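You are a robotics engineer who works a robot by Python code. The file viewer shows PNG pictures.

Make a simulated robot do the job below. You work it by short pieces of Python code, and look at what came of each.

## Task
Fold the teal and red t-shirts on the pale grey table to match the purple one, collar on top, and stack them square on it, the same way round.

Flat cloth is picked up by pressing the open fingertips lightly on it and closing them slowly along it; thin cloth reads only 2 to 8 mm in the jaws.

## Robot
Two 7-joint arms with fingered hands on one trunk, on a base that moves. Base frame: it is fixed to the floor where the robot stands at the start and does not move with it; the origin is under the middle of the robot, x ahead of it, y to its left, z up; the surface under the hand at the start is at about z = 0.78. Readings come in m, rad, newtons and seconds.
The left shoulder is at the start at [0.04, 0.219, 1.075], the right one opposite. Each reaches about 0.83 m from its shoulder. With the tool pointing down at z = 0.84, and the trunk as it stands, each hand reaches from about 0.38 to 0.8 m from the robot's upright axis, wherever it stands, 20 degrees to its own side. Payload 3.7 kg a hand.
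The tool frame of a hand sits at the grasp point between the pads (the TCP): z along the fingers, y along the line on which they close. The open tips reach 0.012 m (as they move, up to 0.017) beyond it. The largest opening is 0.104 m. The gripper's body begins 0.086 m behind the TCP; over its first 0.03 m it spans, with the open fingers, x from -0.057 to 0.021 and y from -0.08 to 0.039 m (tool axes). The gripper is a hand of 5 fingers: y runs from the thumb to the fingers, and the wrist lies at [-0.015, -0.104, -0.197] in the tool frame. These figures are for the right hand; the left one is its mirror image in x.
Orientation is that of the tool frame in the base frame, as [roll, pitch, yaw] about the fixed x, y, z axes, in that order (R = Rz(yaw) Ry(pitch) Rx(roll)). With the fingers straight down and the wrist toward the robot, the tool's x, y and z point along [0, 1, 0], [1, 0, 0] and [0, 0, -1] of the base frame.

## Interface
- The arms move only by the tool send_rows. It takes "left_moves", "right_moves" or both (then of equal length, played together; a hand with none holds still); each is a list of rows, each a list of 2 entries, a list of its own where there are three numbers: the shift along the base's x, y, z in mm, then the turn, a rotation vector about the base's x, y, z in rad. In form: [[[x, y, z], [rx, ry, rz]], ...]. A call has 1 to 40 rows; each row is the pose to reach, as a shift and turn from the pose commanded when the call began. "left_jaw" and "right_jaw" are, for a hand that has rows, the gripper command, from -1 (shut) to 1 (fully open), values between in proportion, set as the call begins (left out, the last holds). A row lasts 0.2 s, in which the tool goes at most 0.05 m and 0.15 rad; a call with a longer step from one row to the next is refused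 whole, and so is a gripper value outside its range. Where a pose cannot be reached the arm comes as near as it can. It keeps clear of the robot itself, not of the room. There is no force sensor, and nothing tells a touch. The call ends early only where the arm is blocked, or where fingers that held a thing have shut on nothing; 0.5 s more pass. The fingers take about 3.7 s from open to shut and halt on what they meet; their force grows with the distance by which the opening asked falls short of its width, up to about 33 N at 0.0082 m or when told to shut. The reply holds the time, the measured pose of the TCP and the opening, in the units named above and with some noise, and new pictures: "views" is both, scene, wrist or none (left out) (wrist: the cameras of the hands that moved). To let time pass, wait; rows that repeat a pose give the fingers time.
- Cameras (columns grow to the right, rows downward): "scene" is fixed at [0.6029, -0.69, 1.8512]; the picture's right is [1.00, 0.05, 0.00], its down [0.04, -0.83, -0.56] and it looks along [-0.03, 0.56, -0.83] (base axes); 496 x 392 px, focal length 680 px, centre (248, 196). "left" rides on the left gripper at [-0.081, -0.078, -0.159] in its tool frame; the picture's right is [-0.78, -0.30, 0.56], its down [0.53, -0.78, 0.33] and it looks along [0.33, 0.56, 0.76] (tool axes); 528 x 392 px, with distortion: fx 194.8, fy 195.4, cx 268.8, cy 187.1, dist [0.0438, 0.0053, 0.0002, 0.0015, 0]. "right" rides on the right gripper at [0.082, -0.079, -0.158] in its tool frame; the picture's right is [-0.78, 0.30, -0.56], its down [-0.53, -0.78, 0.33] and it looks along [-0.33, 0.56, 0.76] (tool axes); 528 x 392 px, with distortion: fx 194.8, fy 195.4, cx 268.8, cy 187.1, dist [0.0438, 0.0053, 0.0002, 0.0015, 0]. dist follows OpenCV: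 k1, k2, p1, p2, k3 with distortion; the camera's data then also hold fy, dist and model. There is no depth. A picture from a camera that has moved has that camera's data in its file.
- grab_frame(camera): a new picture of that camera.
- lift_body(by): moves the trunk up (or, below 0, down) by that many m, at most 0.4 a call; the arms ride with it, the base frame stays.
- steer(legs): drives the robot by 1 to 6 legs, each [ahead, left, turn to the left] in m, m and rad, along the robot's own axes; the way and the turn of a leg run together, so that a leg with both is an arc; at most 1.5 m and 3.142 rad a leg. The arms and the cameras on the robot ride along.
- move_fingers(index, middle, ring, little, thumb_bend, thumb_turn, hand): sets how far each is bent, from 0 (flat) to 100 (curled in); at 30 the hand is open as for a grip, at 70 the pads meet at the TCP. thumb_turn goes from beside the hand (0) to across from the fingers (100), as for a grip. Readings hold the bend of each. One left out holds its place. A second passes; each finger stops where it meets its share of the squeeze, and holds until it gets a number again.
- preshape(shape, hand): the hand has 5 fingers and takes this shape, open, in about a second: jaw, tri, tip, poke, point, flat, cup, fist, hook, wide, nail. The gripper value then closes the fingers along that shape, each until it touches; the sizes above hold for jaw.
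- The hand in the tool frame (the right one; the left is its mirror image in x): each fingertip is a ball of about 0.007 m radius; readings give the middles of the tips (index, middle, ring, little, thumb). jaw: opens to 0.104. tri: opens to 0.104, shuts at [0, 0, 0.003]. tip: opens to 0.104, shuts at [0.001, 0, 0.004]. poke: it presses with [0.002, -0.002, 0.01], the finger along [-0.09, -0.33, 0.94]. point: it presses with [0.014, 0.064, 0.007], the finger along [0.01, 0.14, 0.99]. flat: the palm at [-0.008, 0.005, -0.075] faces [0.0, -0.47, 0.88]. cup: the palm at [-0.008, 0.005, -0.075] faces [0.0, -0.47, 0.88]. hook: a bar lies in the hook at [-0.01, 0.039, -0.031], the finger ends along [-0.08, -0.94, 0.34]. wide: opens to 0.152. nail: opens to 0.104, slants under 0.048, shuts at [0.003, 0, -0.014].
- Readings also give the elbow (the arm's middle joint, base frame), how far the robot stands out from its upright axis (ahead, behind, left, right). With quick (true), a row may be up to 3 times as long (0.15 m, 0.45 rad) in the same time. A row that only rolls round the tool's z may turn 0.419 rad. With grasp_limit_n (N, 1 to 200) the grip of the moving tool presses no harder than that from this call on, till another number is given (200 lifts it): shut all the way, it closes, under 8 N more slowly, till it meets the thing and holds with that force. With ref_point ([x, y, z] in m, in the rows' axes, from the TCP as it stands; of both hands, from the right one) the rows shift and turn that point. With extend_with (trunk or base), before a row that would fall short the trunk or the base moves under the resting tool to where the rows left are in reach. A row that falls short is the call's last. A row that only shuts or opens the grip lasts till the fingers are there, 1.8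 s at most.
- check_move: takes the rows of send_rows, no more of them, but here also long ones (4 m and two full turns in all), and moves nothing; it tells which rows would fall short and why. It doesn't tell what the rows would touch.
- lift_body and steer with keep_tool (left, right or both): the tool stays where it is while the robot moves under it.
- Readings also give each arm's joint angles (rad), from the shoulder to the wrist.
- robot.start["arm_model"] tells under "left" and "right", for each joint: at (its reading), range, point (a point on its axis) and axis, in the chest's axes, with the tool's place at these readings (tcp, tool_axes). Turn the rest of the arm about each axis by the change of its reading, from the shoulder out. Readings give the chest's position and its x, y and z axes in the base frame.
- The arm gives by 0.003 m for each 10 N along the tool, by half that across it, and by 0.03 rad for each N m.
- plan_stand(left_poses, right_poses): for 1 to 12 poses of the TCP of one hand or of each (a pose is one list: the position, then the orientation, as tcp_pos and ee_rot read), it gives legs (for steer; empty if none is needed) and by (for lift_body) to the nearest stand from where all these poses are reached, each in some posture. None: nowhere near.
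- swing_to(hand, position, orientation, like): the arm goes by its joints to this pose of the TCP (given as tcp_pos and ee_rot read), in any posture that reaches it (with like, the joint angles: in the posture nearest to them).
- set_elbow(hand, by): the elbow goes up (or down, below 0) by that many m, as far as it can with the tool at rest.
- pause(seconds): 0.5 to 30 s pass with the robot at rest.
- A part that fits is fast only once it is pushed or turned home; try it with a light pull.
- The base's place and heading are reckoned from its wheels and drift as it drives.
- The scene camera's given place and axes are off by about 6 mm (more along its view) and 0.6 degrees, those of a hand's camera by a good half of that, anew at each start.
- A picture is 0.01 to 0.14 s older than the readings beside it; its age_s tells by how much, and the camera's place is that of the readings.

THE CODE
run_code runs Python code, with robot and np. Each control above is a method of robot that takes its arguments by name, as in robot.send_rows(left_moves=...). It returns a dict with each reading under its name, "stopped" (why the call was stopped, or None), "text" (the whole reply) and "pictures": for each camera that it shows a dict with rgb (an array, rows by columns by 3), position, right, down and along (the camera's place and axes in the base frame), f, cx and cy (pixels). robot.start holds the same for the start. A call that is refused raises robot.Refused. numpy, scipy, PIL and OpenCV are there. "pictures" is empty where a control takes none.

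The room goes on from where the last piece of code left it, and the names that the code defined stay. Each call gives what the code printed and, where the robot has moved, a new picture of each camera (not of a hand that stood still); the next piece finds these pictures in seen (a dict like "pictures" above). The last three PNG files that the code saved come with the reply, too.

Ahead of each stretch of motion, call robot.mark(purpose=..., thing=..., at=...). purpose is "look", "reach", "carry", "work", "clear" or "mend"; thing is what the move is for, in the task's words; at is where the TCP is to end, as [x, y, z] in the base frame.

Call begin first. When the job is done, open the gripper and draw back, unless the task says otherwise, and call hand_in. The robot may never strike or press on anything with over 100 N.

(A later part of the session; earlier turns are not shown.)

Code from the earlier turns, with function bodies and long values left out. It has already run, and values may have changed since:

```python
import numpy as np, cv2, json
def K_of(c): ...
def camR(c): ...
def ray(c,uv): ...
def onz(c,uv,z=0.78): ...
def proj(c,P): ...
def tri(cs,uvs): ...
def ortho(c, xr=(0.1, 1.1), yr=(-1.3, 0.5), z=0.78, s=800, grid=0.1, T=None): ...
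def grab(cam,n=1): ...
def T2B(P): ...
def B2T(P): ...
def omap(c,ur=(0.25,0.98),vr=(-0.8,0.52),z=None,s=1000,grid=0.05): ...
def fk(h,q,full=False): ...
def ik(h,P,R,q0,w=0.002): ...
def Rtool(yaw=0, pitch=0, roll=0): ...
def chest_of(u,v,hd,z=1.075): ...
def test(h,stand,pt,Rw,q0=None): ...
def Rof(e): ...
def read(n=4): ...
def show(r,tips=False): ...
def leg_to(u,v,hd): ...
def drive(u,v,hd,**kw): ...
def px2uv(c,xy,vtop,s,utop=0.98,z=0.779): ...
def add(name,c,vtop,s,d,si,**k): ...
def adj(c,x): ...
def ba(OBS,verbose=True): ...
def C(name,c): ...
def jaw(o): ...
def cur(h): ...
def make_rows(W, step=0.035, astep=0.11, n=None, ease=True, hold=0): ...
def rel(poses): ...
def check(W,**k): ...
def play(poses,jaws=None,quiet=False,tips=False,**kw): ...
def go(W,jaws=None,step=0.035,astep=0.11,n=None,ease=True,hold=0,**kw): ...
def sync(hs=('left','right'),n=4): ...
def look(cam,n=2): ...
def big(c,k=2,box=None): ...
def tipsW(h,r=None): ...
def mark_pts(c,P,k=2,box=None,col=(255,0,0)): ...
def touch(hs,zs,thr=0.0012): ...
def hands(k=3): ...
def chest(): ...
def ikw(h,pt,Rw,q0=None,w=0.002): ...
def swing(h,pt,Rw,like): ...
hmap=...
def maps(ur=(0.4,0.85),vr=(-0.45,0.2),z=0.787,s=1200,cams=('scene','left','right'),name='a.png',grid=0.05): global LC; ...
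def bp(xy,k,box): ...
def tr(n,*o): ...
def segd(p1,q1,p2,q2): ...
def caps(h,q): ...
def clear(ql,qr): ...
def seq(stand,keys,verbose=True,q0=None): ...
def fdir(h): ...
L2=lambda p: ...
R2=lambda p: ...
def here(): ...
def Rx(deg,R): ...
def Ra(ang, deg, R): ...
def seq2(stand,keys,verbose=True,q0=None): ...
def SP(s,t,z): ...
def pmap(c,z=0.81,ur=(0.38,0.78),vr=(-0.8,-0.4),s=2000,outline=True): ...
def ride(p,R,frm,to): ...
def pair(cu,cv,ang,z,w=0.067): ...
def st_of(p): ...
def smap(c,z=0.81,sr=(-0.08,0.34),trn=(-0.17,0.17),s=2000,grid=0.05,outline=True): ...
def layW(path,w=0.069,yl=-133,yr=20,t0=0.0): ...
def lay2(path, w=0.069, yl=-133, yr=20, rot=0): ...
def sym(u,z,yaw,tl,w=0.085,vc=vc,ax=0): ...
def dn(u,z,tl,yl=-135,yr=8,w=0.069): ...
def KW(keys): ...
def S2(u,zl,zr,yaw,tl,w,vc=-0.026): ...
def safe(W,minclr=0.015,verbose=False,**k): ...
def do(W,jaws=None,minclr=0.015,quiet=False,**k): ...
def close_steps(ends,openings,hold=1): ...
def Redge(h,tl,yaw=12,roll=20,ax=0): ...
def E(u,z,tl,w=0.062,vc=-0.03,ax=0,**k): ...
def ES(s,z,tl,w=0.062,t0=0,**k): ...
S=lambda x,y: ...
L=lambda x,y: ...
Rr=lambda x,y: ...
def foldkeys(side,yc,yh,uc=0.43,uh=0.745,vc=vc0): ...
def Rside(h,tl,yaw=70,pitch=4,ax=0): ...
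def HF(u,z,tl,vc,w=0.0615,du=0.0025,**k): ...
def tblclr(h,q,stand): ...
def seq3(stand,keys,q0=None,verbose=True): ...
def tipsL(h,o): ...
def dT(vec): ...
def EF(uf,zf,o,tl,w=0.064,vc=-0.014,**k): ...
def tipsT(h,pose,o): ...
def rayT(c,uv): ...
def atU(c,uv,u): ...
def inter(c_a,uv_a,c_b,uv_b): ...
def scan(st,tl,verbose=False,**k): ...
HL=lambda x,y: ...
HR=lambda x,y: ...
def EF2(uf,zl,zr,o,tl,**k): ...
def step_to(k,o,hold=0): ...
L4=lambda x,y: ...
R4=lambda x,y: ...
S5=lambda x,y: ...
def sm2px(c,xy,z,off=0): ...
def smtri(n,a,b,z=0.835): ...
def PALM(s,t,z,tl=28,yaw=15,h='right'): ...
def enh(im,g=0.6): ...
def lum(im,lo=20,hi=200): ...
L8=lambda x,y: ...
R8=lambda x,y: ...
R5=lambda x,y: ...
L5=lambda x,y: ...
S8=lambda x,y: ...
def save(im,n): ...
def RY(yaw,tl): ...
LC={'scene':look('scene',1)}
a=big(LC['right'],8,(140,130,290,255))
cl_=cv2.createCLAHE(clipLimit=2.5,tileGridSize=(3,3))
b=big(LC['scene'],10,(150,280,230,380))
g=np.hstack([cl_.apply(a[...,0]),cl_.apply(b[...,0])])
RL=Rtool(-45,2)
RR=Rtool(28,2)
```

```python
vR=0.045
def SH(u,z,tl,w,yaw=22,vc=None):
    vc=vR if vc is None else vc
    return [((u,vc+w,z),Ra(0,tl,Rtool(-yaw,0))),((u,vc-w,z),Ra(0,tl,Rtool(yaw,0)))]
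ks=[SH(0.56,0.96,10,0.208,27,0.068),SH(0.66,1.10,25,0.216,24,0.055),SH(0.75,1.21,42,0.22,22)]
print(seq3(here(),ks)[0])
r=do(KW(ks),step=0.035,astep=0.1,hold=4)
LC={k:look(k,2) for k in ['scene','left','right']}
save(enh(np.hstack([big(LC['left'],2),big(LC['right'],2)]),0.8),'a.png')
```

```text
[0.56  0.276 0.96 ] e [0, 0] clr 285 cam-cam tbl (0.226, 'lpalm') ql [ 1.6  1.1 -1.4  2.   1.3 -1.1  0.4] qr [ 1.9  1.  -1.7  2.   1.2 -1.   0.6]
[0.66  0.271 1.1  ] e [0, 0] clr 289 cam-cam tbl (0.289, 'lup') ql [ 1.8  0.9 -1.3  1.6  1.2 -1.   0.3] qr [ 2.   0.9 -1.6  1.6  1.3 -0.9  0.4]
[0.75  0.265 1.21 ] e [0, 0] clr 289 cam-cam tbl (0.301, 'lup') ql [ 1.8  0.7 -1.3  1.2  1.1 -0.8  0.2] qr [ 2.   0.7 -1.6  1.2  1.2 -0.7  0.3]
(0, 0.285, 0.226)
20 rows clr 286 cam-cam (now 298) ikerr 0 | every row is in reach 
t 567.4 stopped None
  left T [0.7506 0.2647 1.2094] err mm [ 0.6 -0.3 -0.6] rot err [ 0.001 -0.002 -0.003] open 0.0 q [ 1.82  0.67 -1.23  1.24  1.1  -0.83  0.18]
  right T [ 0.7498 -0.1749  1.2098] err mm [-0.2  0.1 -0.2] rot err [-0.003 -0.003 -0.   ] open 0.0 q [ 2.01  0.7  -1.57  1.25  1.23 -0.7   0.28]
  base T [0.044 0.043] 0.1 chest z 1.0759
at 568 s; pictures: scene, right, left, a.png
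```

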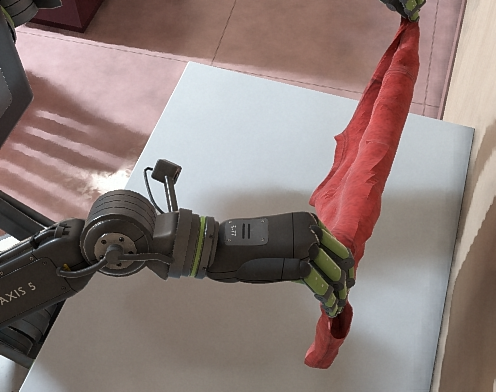

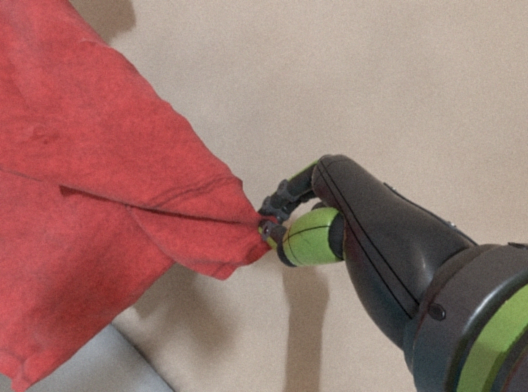

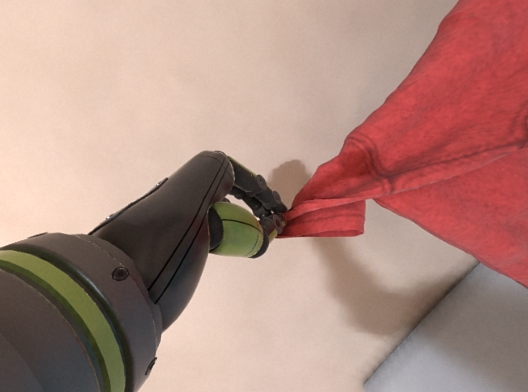

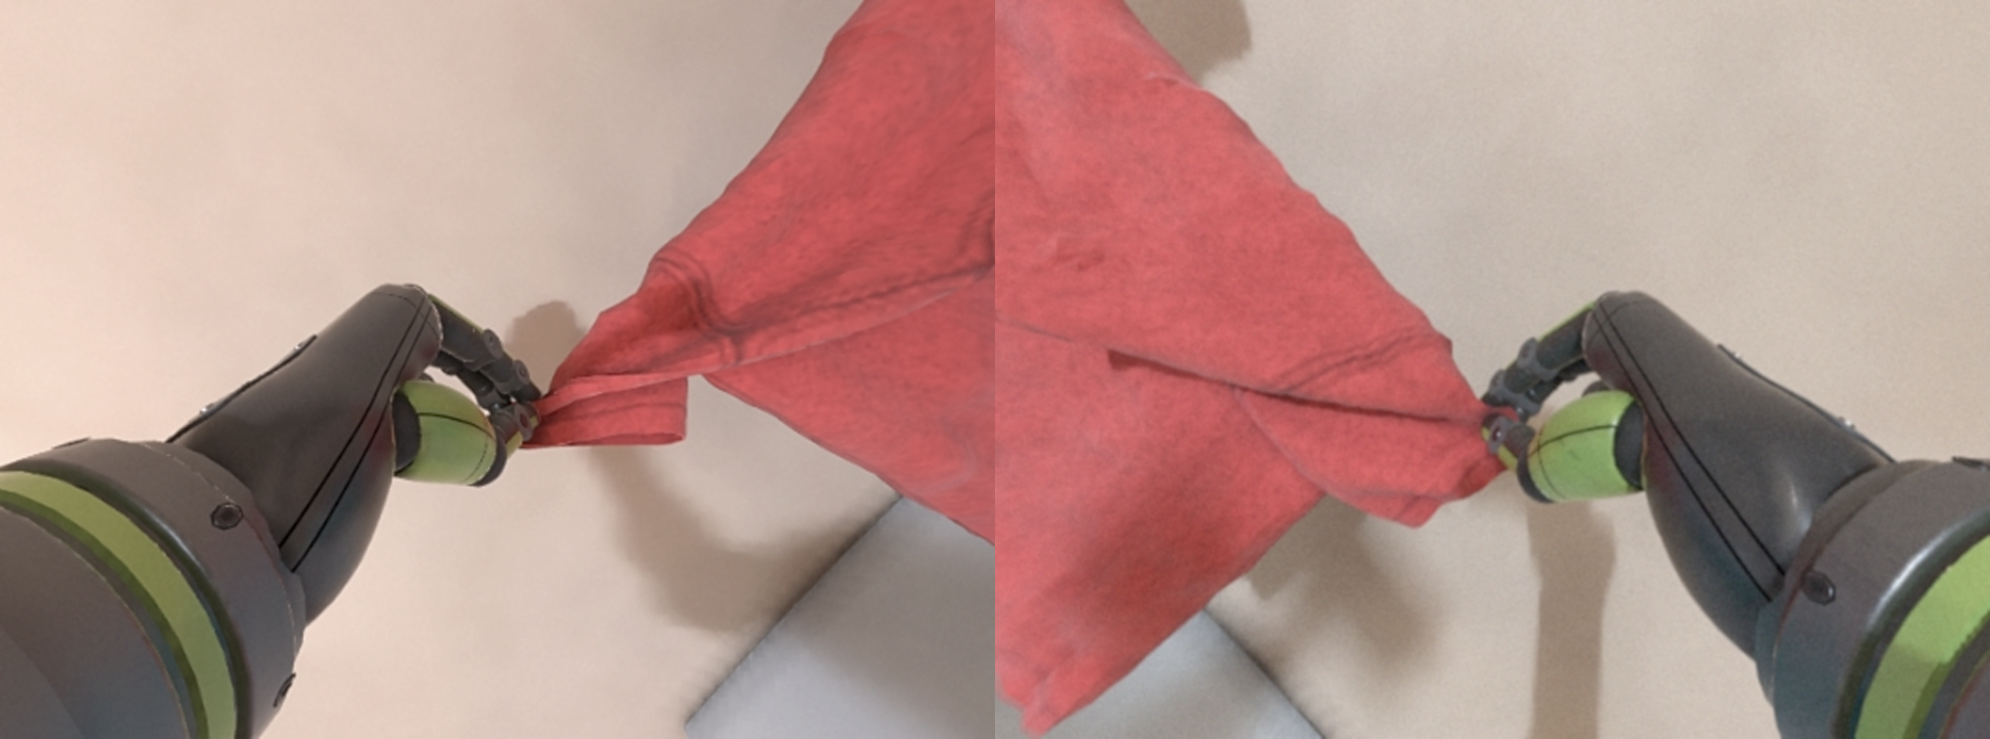

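```python
def vmap(c,u0,vr=(-0.25,0.33),zr=(0.74,1.28),s=1100):
    f=lambda P: T2B(np.c_[np.full(len(np.asarray(P).reshape(-1,3)),u0),np.asarray(P).reshape(-1,3)[:,1],np.asarray(P).reshape(-1,3)[:,0]])
    return ortho(c,zr,vr,0,s,0.05,f)
save(np.hstack([vmap(LC['left'],0.752),vmap(LC['right'],0.752)]),'a.png')
tr('hem R',(LC['scene'],(322,366)),(LC['right'],(20,389)))
save(big(LC['scene'],4,(250,0,450,392)),'s.png')
```

```text
hem R [ 0.755 -0.152  0.898] [5.9 5.9]
at 568 s; pictures: a.png, s.png
```

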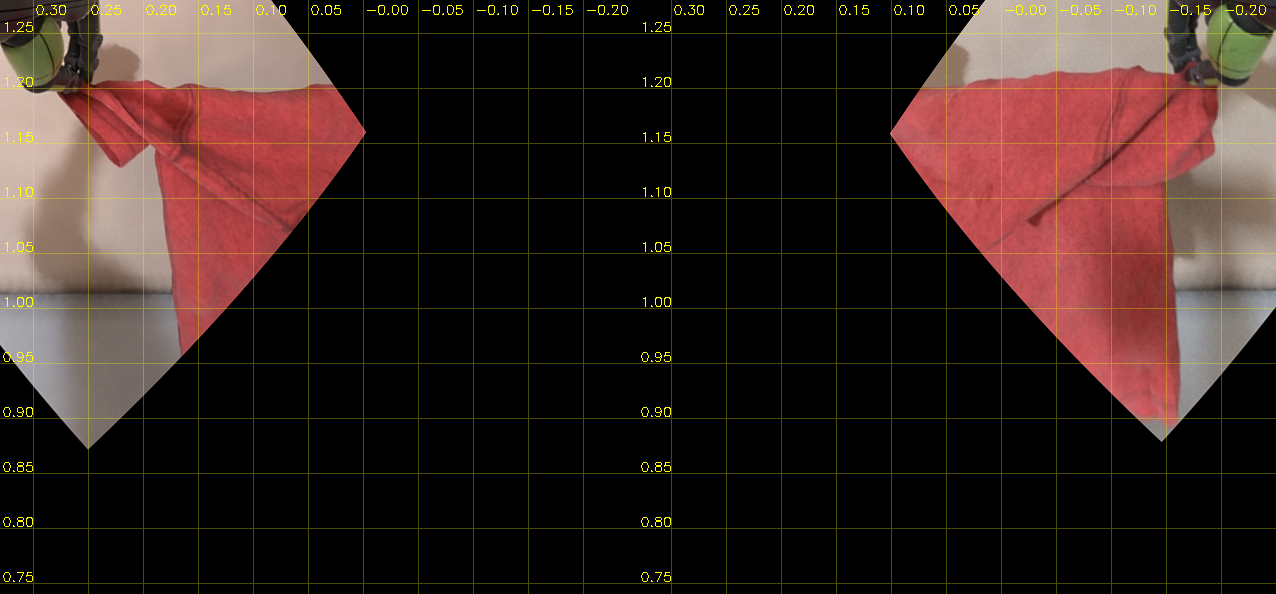

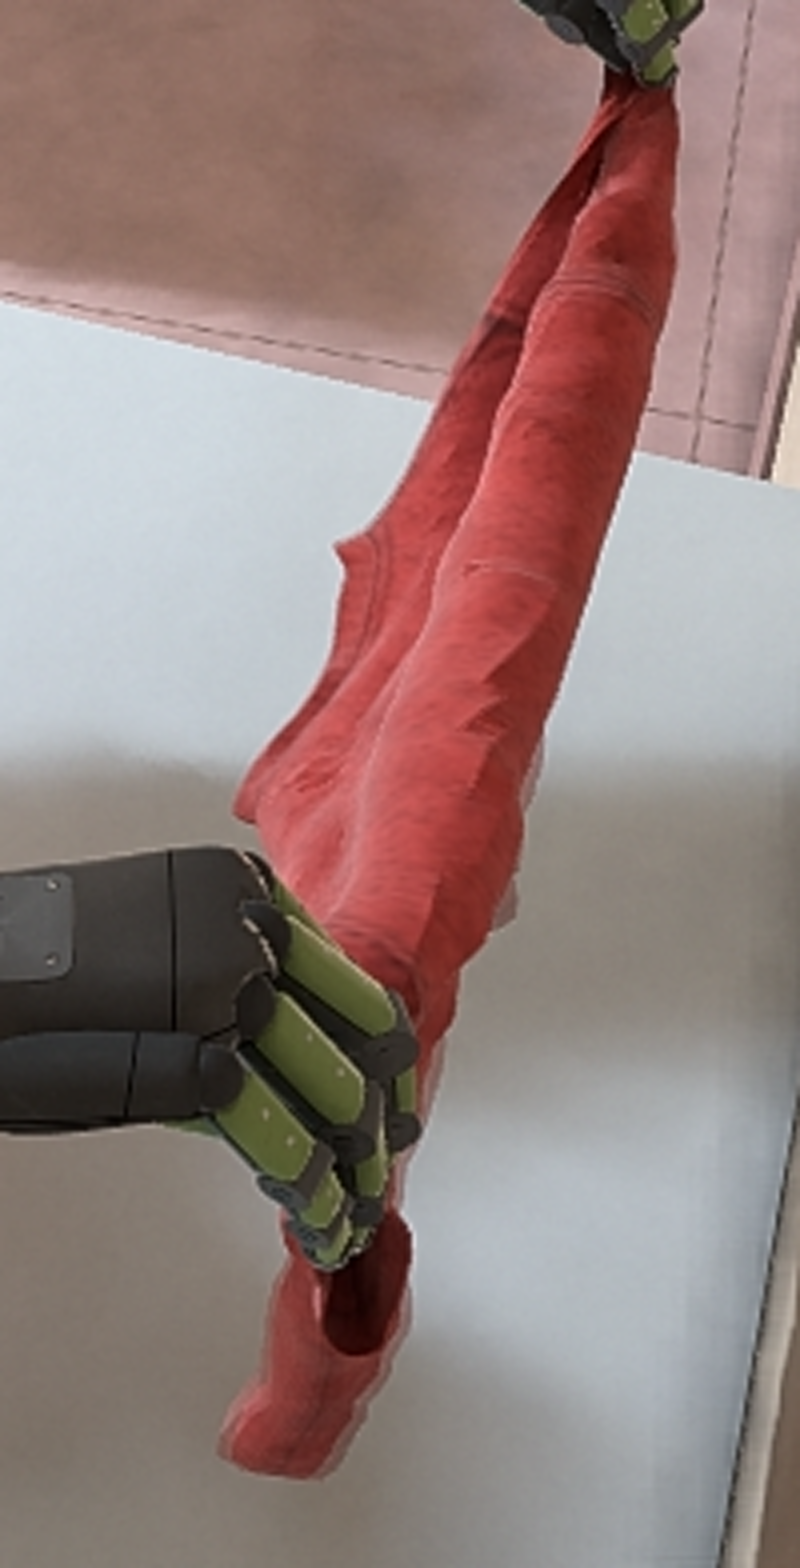

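```python
ks=[SH(0.82,1.16,45,0.22),SH(0.82,1.105,43,0.22),SH(0.73,1.03,32,0.22),SH(0.62,0.965,18,0.22),SH(0.51,0.925,5,0.22)]
print(seq3(here(),ks)[0])
r=do(KW(ks),step=0.028,astep=0.1,hold=2)
maps(ur=(0.28,0.88),vr=(-0.26,0.34),z=0.783,s=1150,name='a.png')
```

```text
[0.82  0.265 1.16 ] e [0, 0] clr 289 cam-cam tbl (0.282, 'lup') ql [ 1.7  0.5 -1.2  1.   1.1 -0.6  0. ] qr [ 1.9  0.6 -1.6  1.   1.3 -0.5  0.1]
[0.82  0.265 1.105] e [0, 0] clr 289 cam-cam tbl (0.265, 'lup') ql [ 1.6  0.6 -1.3  1.   1.  -0.6  0.1] qr [ 1.8  0.6 -1.6  1.   1.1 -0.4  0.3]
[0.73  0.265 1.03 ] e [0, 0] clr 289 cam-cam tbl (0.245, 'lup') ql [ 1.5  0.8 -1.3  1.5  0.9 -0.8  0.4] qr [ 1.7  0.8 -1.6  1.5  1.  -0.7  0.5]
[0.62  0.265 0.965] e [0, 0] clr 289 cam-cam tbl (0.228, 'lpalm') ql [ 1.5  1.  -1.3  1.9  1.  -1.   0.5] qr [ 1.7  1.  -1.6  1.9  1.1 -0.9  0.6]
[0.51  0.265 0.925] e [0, 0] clr 289 cam-cam tbl (0.192, 'lpalm') ql [ 1.5  1.2 -1.3  2.1  1.2 -1.1  0.7] qr [ 1.8  1.2 -1.7  2.2  1.2 -1.   0.7]
(0, 0.289, 0.192)
25 rows clr 289 cam-cam (now 289) ikerr 0 | every row is in reach 
t 574.4 stopped None
  left T [0.5105 0.2651 0.9245] err mm [ 0.5  0.1 -0.5] rot err [0.001 0.002 0.003] open 0.0 q [ 1.47  1.16 -1.31  2.14  1.18 -1.15  0.65]
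  right T [ 0.51   -0.1746  0.9248] err mm [-0.   0.4 -0.2] rot err [-0.001 -0.003 -0.002] open 0.0 q [ 1.78  1.17 -1.68  2.15  1.2  -1.03  0.72]
  base T [0.044 0.043] 0.1 chest z 1.0761
at 575 s; pictures: scene, right, left, a.png
```

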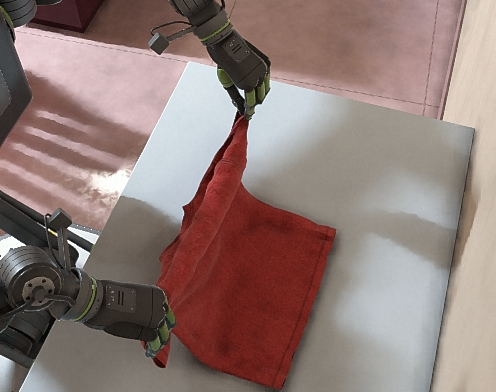

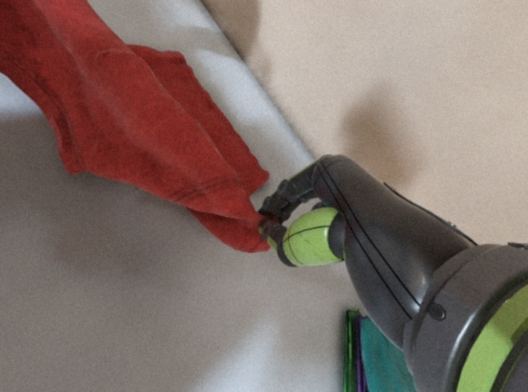

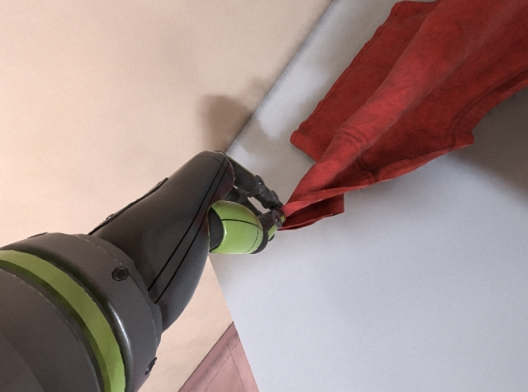

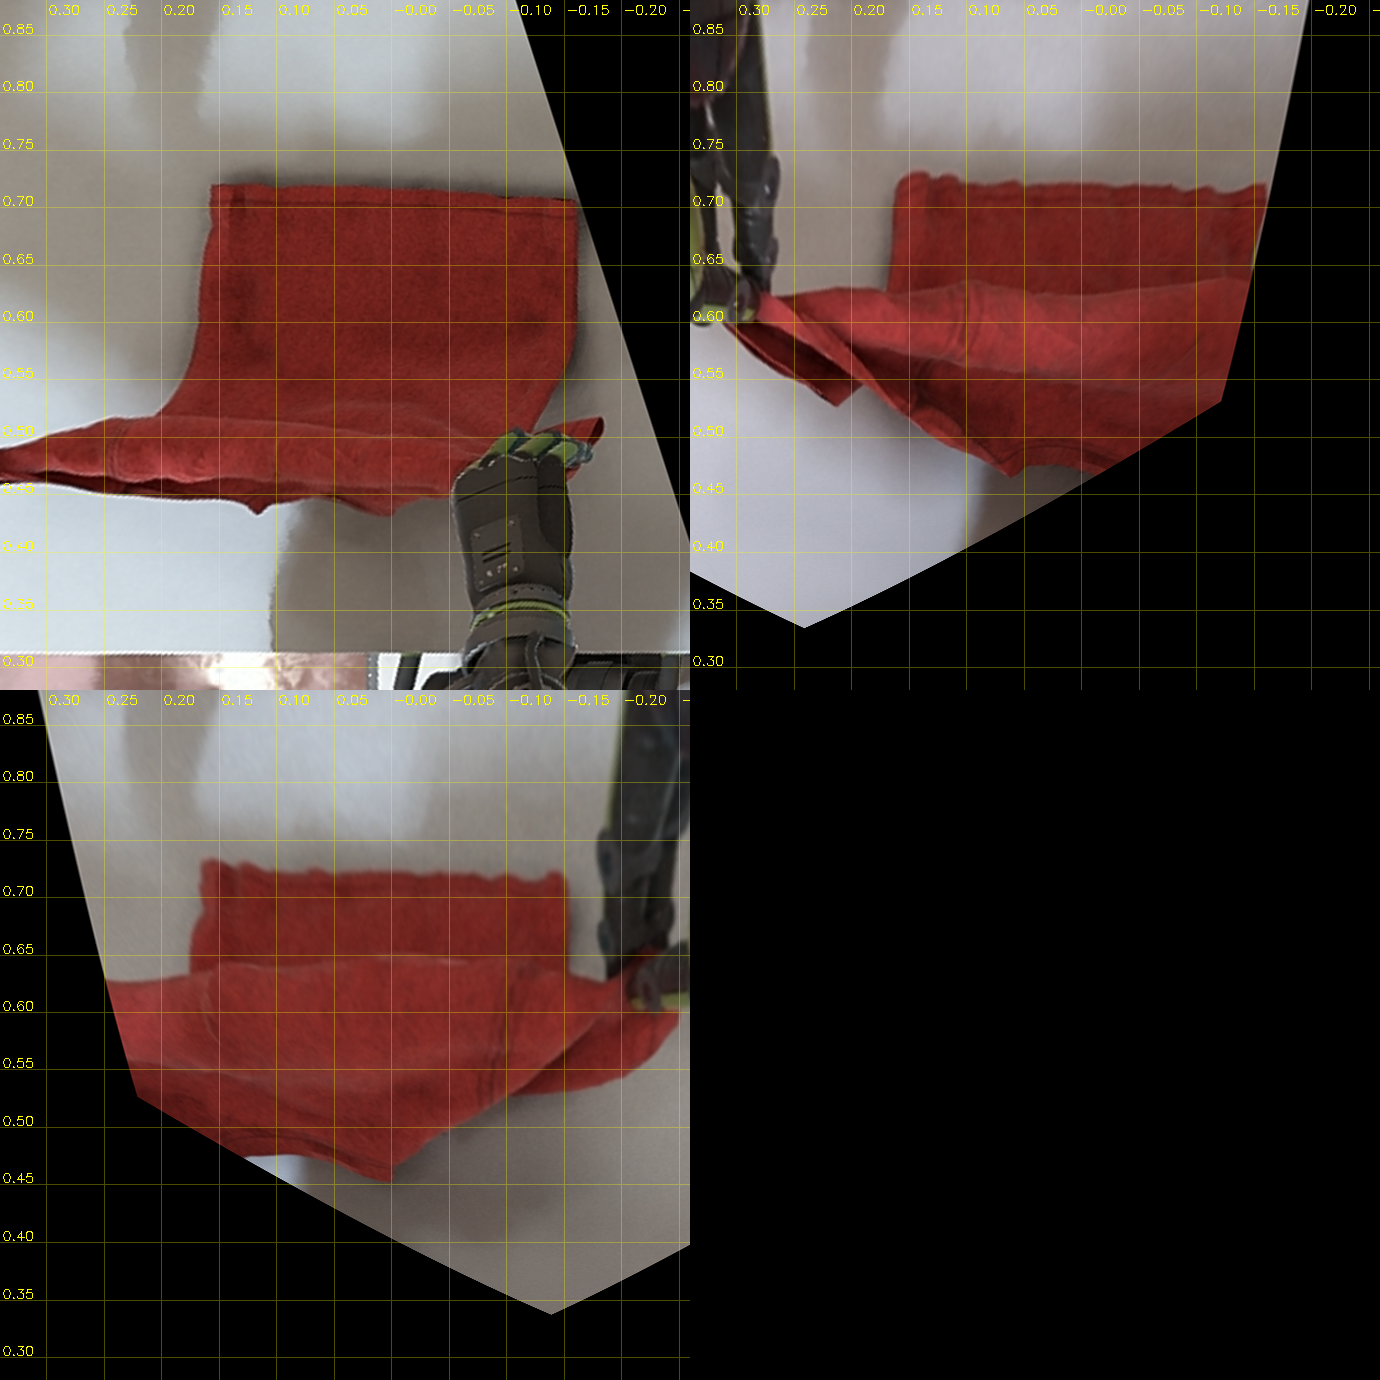

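```python
tr('collar tip L',(LC['scene'],(183,207)),(LC['left'],(473,143)))
tr('collar tip R',(LC['scene'],(160,259)),(LC['right'],(70,173)))
ks=[SH(0.515,0.895,4,0.22),SH(0.53,0.862,3,0.22),SH(0.53,0.838,2,0.22)]
r=do(KW(ks),step=0.016,hold=1)
maps(ur=(0.28,0.80),vr=(-0.26,0.34),z=0.783,s=1150,name='a.png')
```

```text
collar tip L [0.452 0.087 0.831] [1.4 1.4]
collar tip R [ 0.446 -0.015  0.816] [1.5 1.5]
9 rows clr 289 cam-cam (now 288) ikerr 0 | every row is in reach 
t 576.9 stopped None
  left T [0.5299 0.2656 0.8373] err mm [-0.1  0.6 -0.7] rot err [-0.003  0.004  0.002] open 0.0 q [ 1.33  1.1  -1.43  2.02  1.05 -0.98  0.65]
  right T [ 0.529  -0.1749  0.8381] err mm [-1.   0.1  0.1] rot err [ 0.004 -0.001 -0.002] open 0.0 q [ 1.59  1.1  -1.75  2.03  1.05 -0.88  0.74]
  base T [0.044 0.043] 0.1 chest z 1.0757
at 577 s; pictures: scene, right, left, a.png
```

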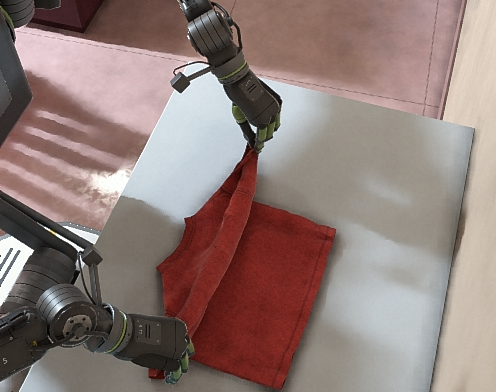

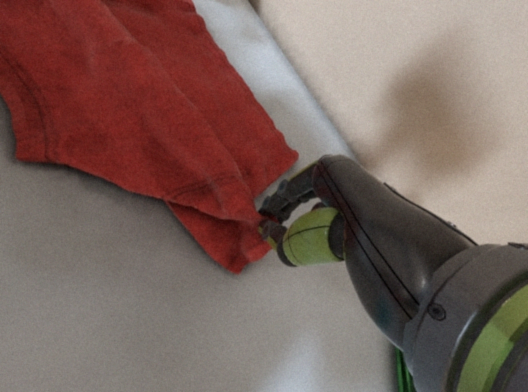

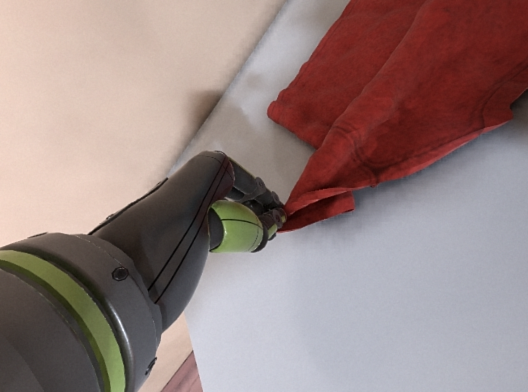

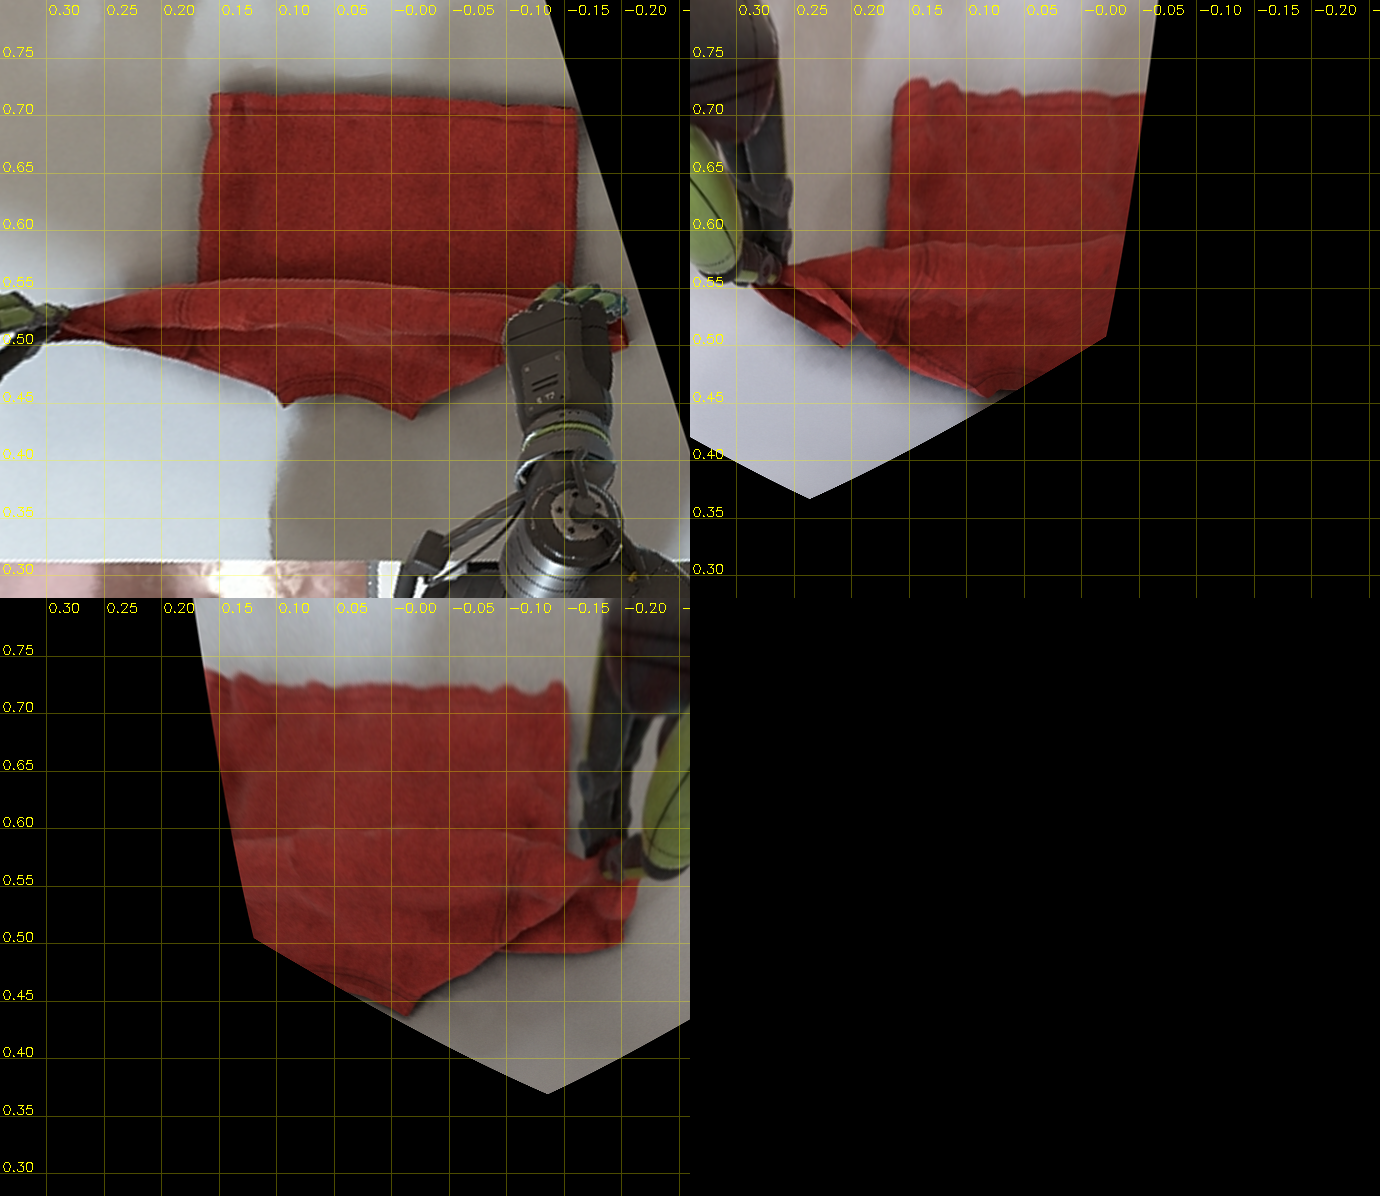

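```python
ks=[SH(0.527,0.818,2,0.22),SH(0.505,0.808,2,0.22),SH(0.47,0.806,2,0.22,25)]
r=do(KW(ks),step=0.014,hold=1)
maps(ur=(0.28,0.80),vr=(-0.26,0.34),z=0.783,s=1150,name='a.png')
```

```text
9 rows clr 289 cam-cam (now 290) ikerr 0 | every row is in reach 
t 578.9 stopped None
  left T [0.47   0.2656 0.8064] err mm [-0.   0.6  0.4] rot err [-0.001  0.     0.002] open 0.0 q [ 1.22  1.23 -1.46  2.21  0.91 -0.92  0.72]
  right T [ 0.469  -0.1744  0.8063] err mm [-1.   0.6  0.3] rot err [0.004 0.002 0.002] open 0.0 q [ 1.53  1.22 -1.81  2.22  0.9  -0.84  0.82]
  base T [0.044 0.043] 0.1 chest z 1.075
at 579 s; pictures: scene, right, left, a.png
```

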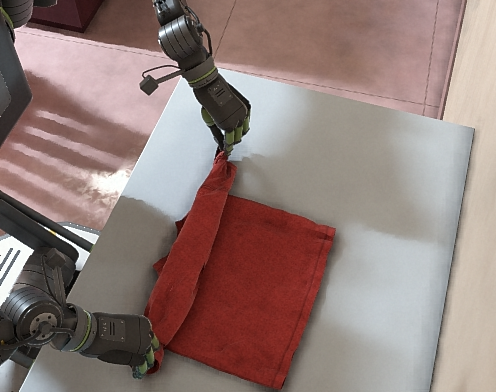

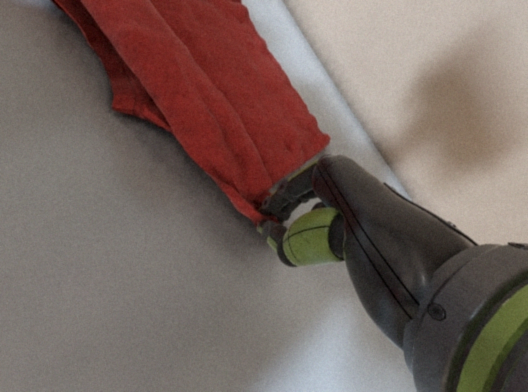

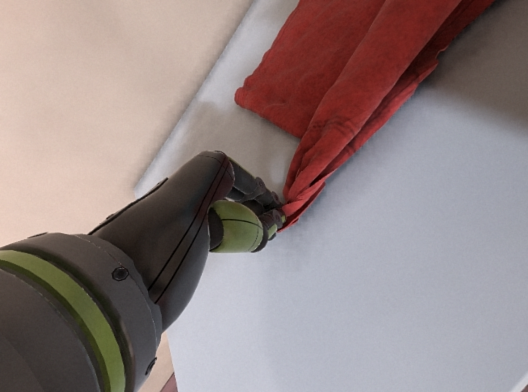

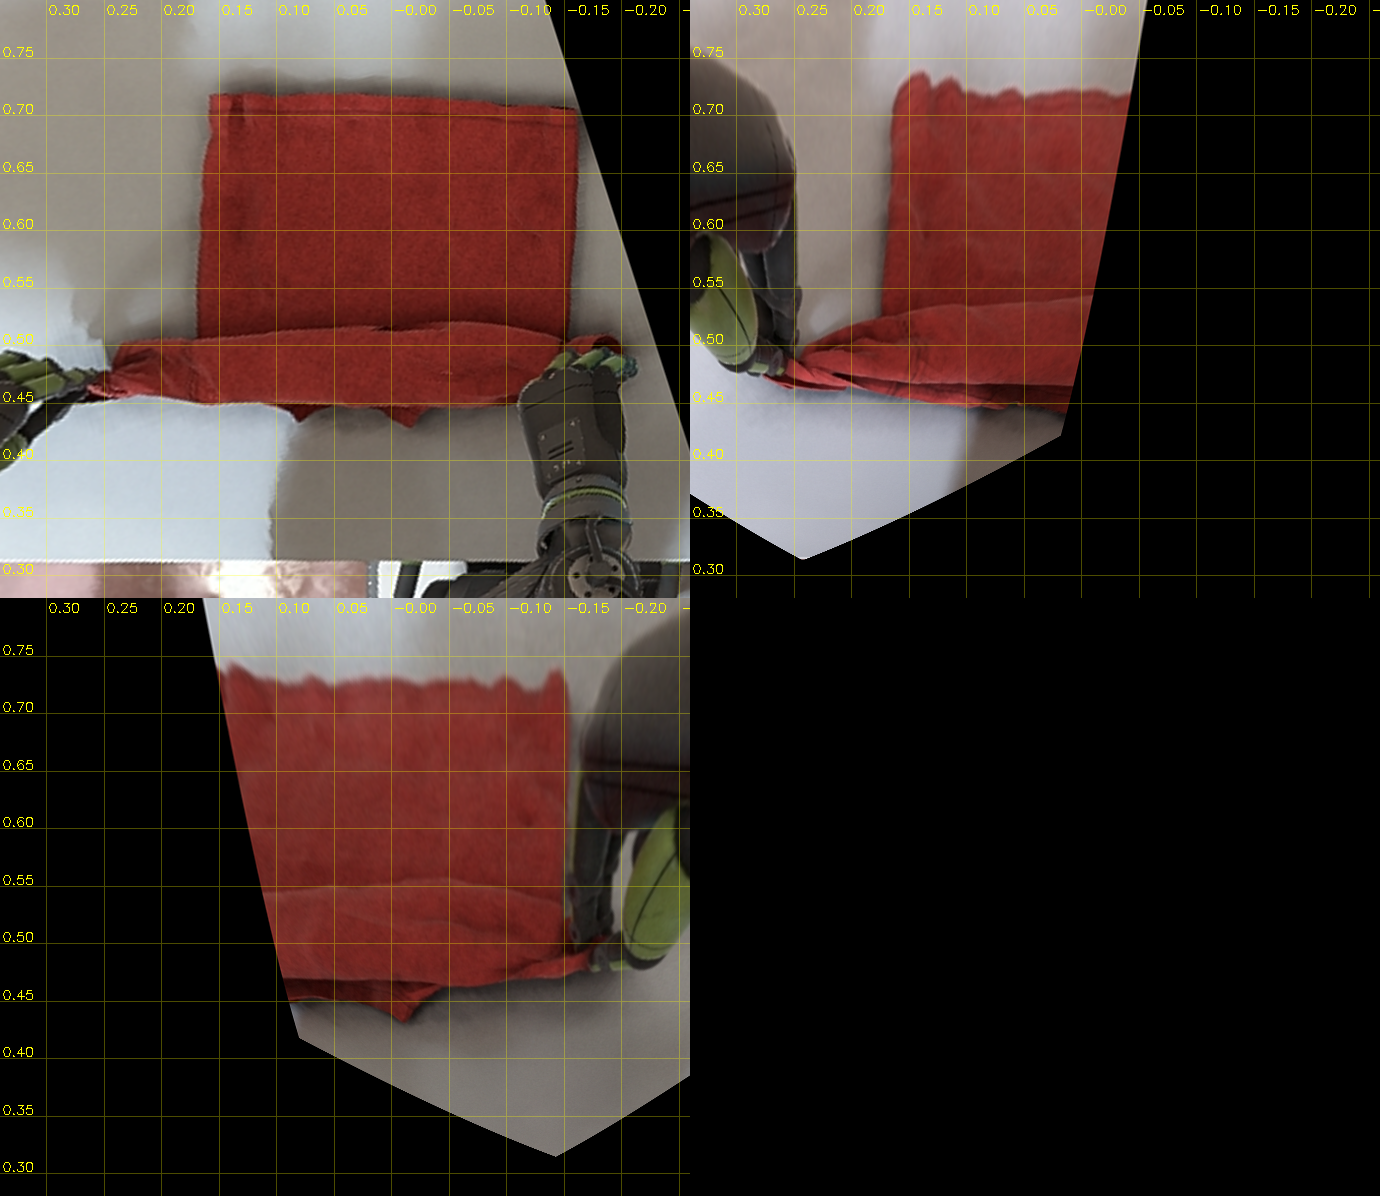

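```python
robot.mark(purpose='mend',thing='red t-shirt: the collar stuck, regrip at the shoulders',at=T2B([0.46,0.12,0.789]).tolist())
ks=[SH(0.50,0.822,2,0.22,24),SH(0.54,0.822,2,0.22),SH(0.553,0.806,2,0.22)]
r=do(KW(ks),step=0.018,hold=1)
maps(ur=(0.36,0.68),vr=(-0.26,0.34),z=0.785,s=1600,name='a.png')
```

```text
8 rows clr 289 cam-cam (now 302) ikerr 0 | every row is in reach 
t 580.9 stopped None
  left T [0.5525 0.2647 0.8057] err mm [-0.5 -0.3 -0.3] rot err [ 0.006  0.001 -0.003] open 0.0 q [ 1.28  1.04 -1.45  1.91  1.   -0.92  0.62]
  right T [ 0.5523 -0.1747  0.806 ] err mm [-0.7  0.3  0. ] rot err [0.002 0.001 0.001] open 0.0 q [ 1.52  1.04 -1.76  1.91  1.02 -0.8   0.72]
  base T [0.044 0.043] 0.1 chest z 1.076
at 581 s; pictures: scene, right, left, a.png
```

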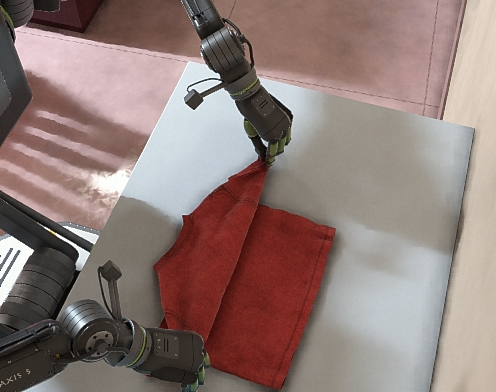

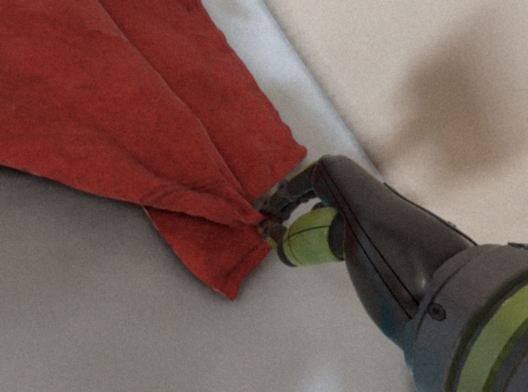

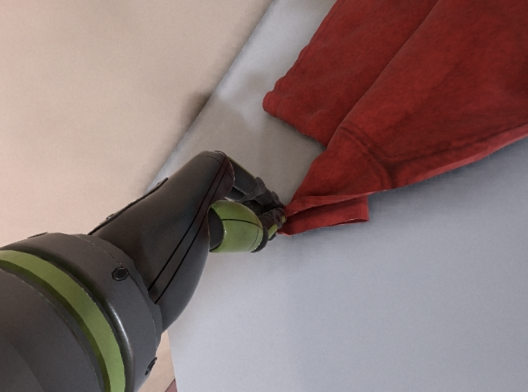

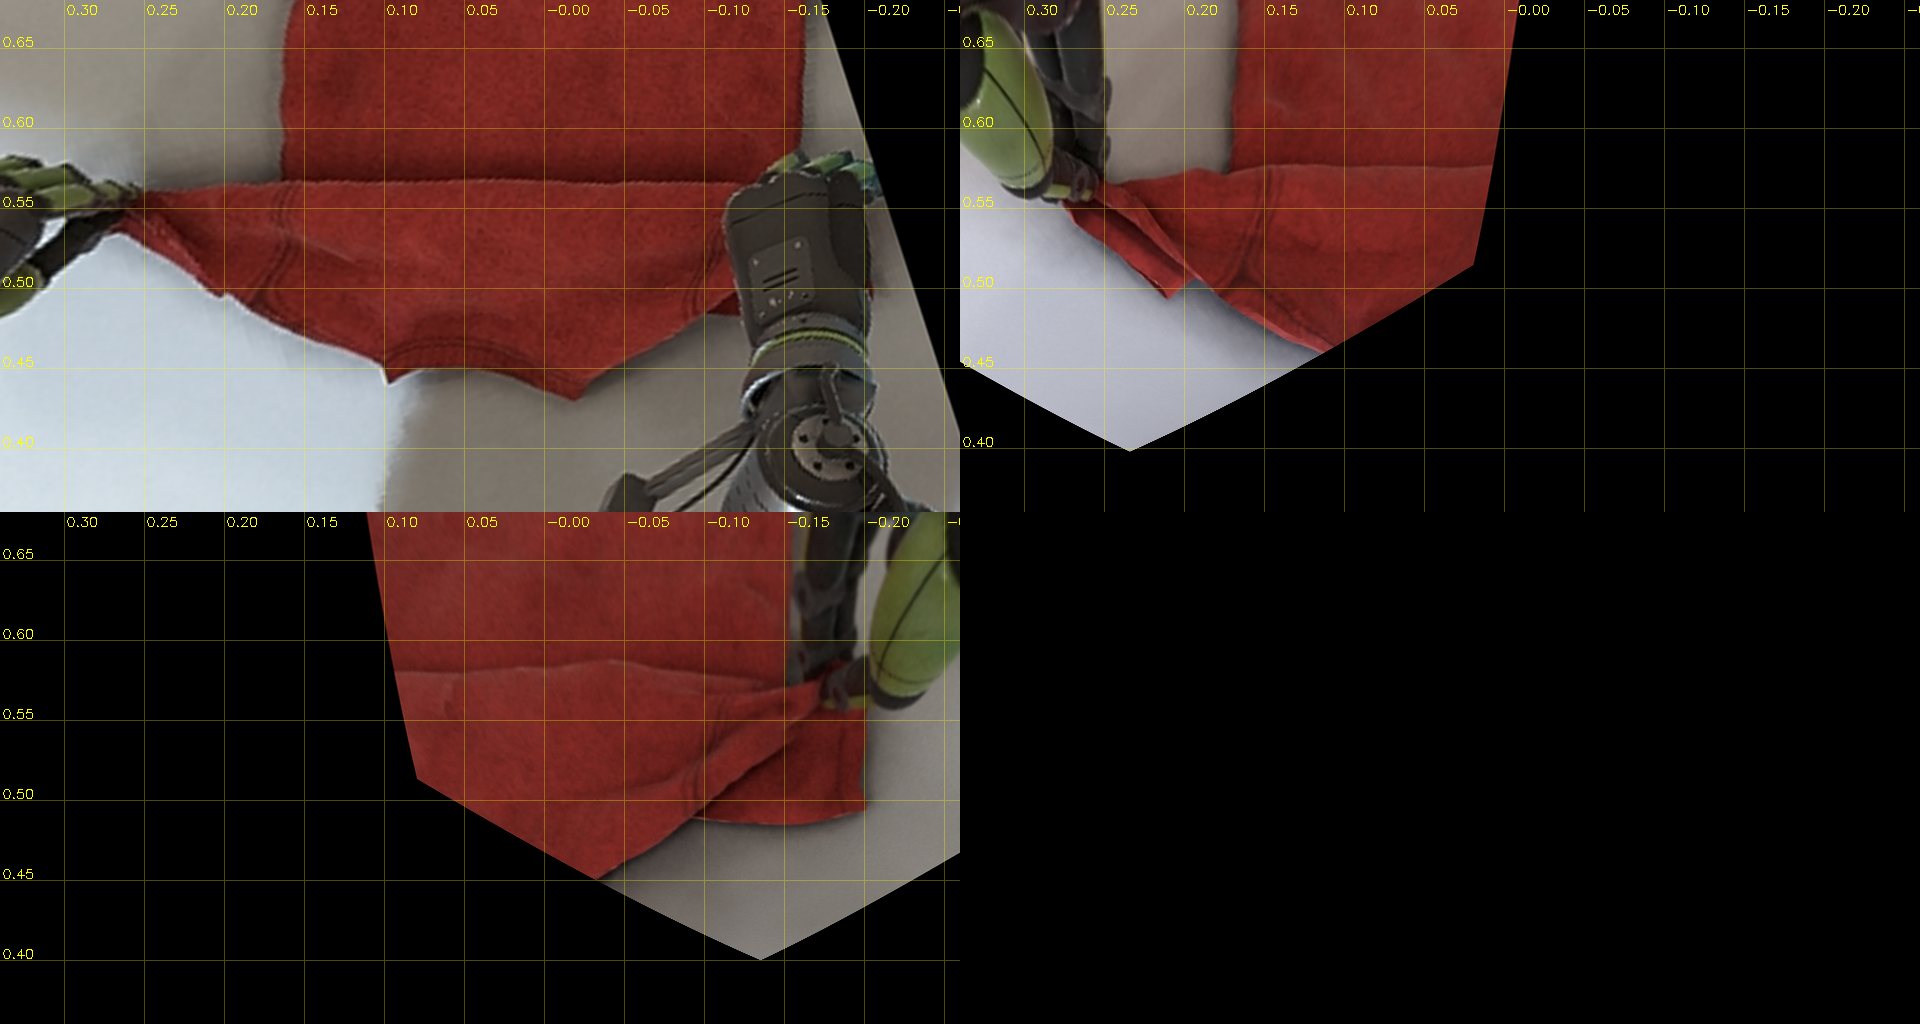

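```python
maps((0.25,0.8),(-0.32,0.40),0.787,1200)
save(big(LC['scene'].rgb if hasattr(LC['scene'],'rgb') else grab('scene',2),3),'b.png')
print(here(),cur('left'),cur('right'),vR)
```

```text
(np.float64(0.044034934840528686), np.float64(0.04275388302353825), np.float64(0.10309732659859443), 1.076) [0.553 0.265 0.806] [ 0.553 -0.175  0.806] 0.045
at 581 s; pictures: a.png, b.png
```

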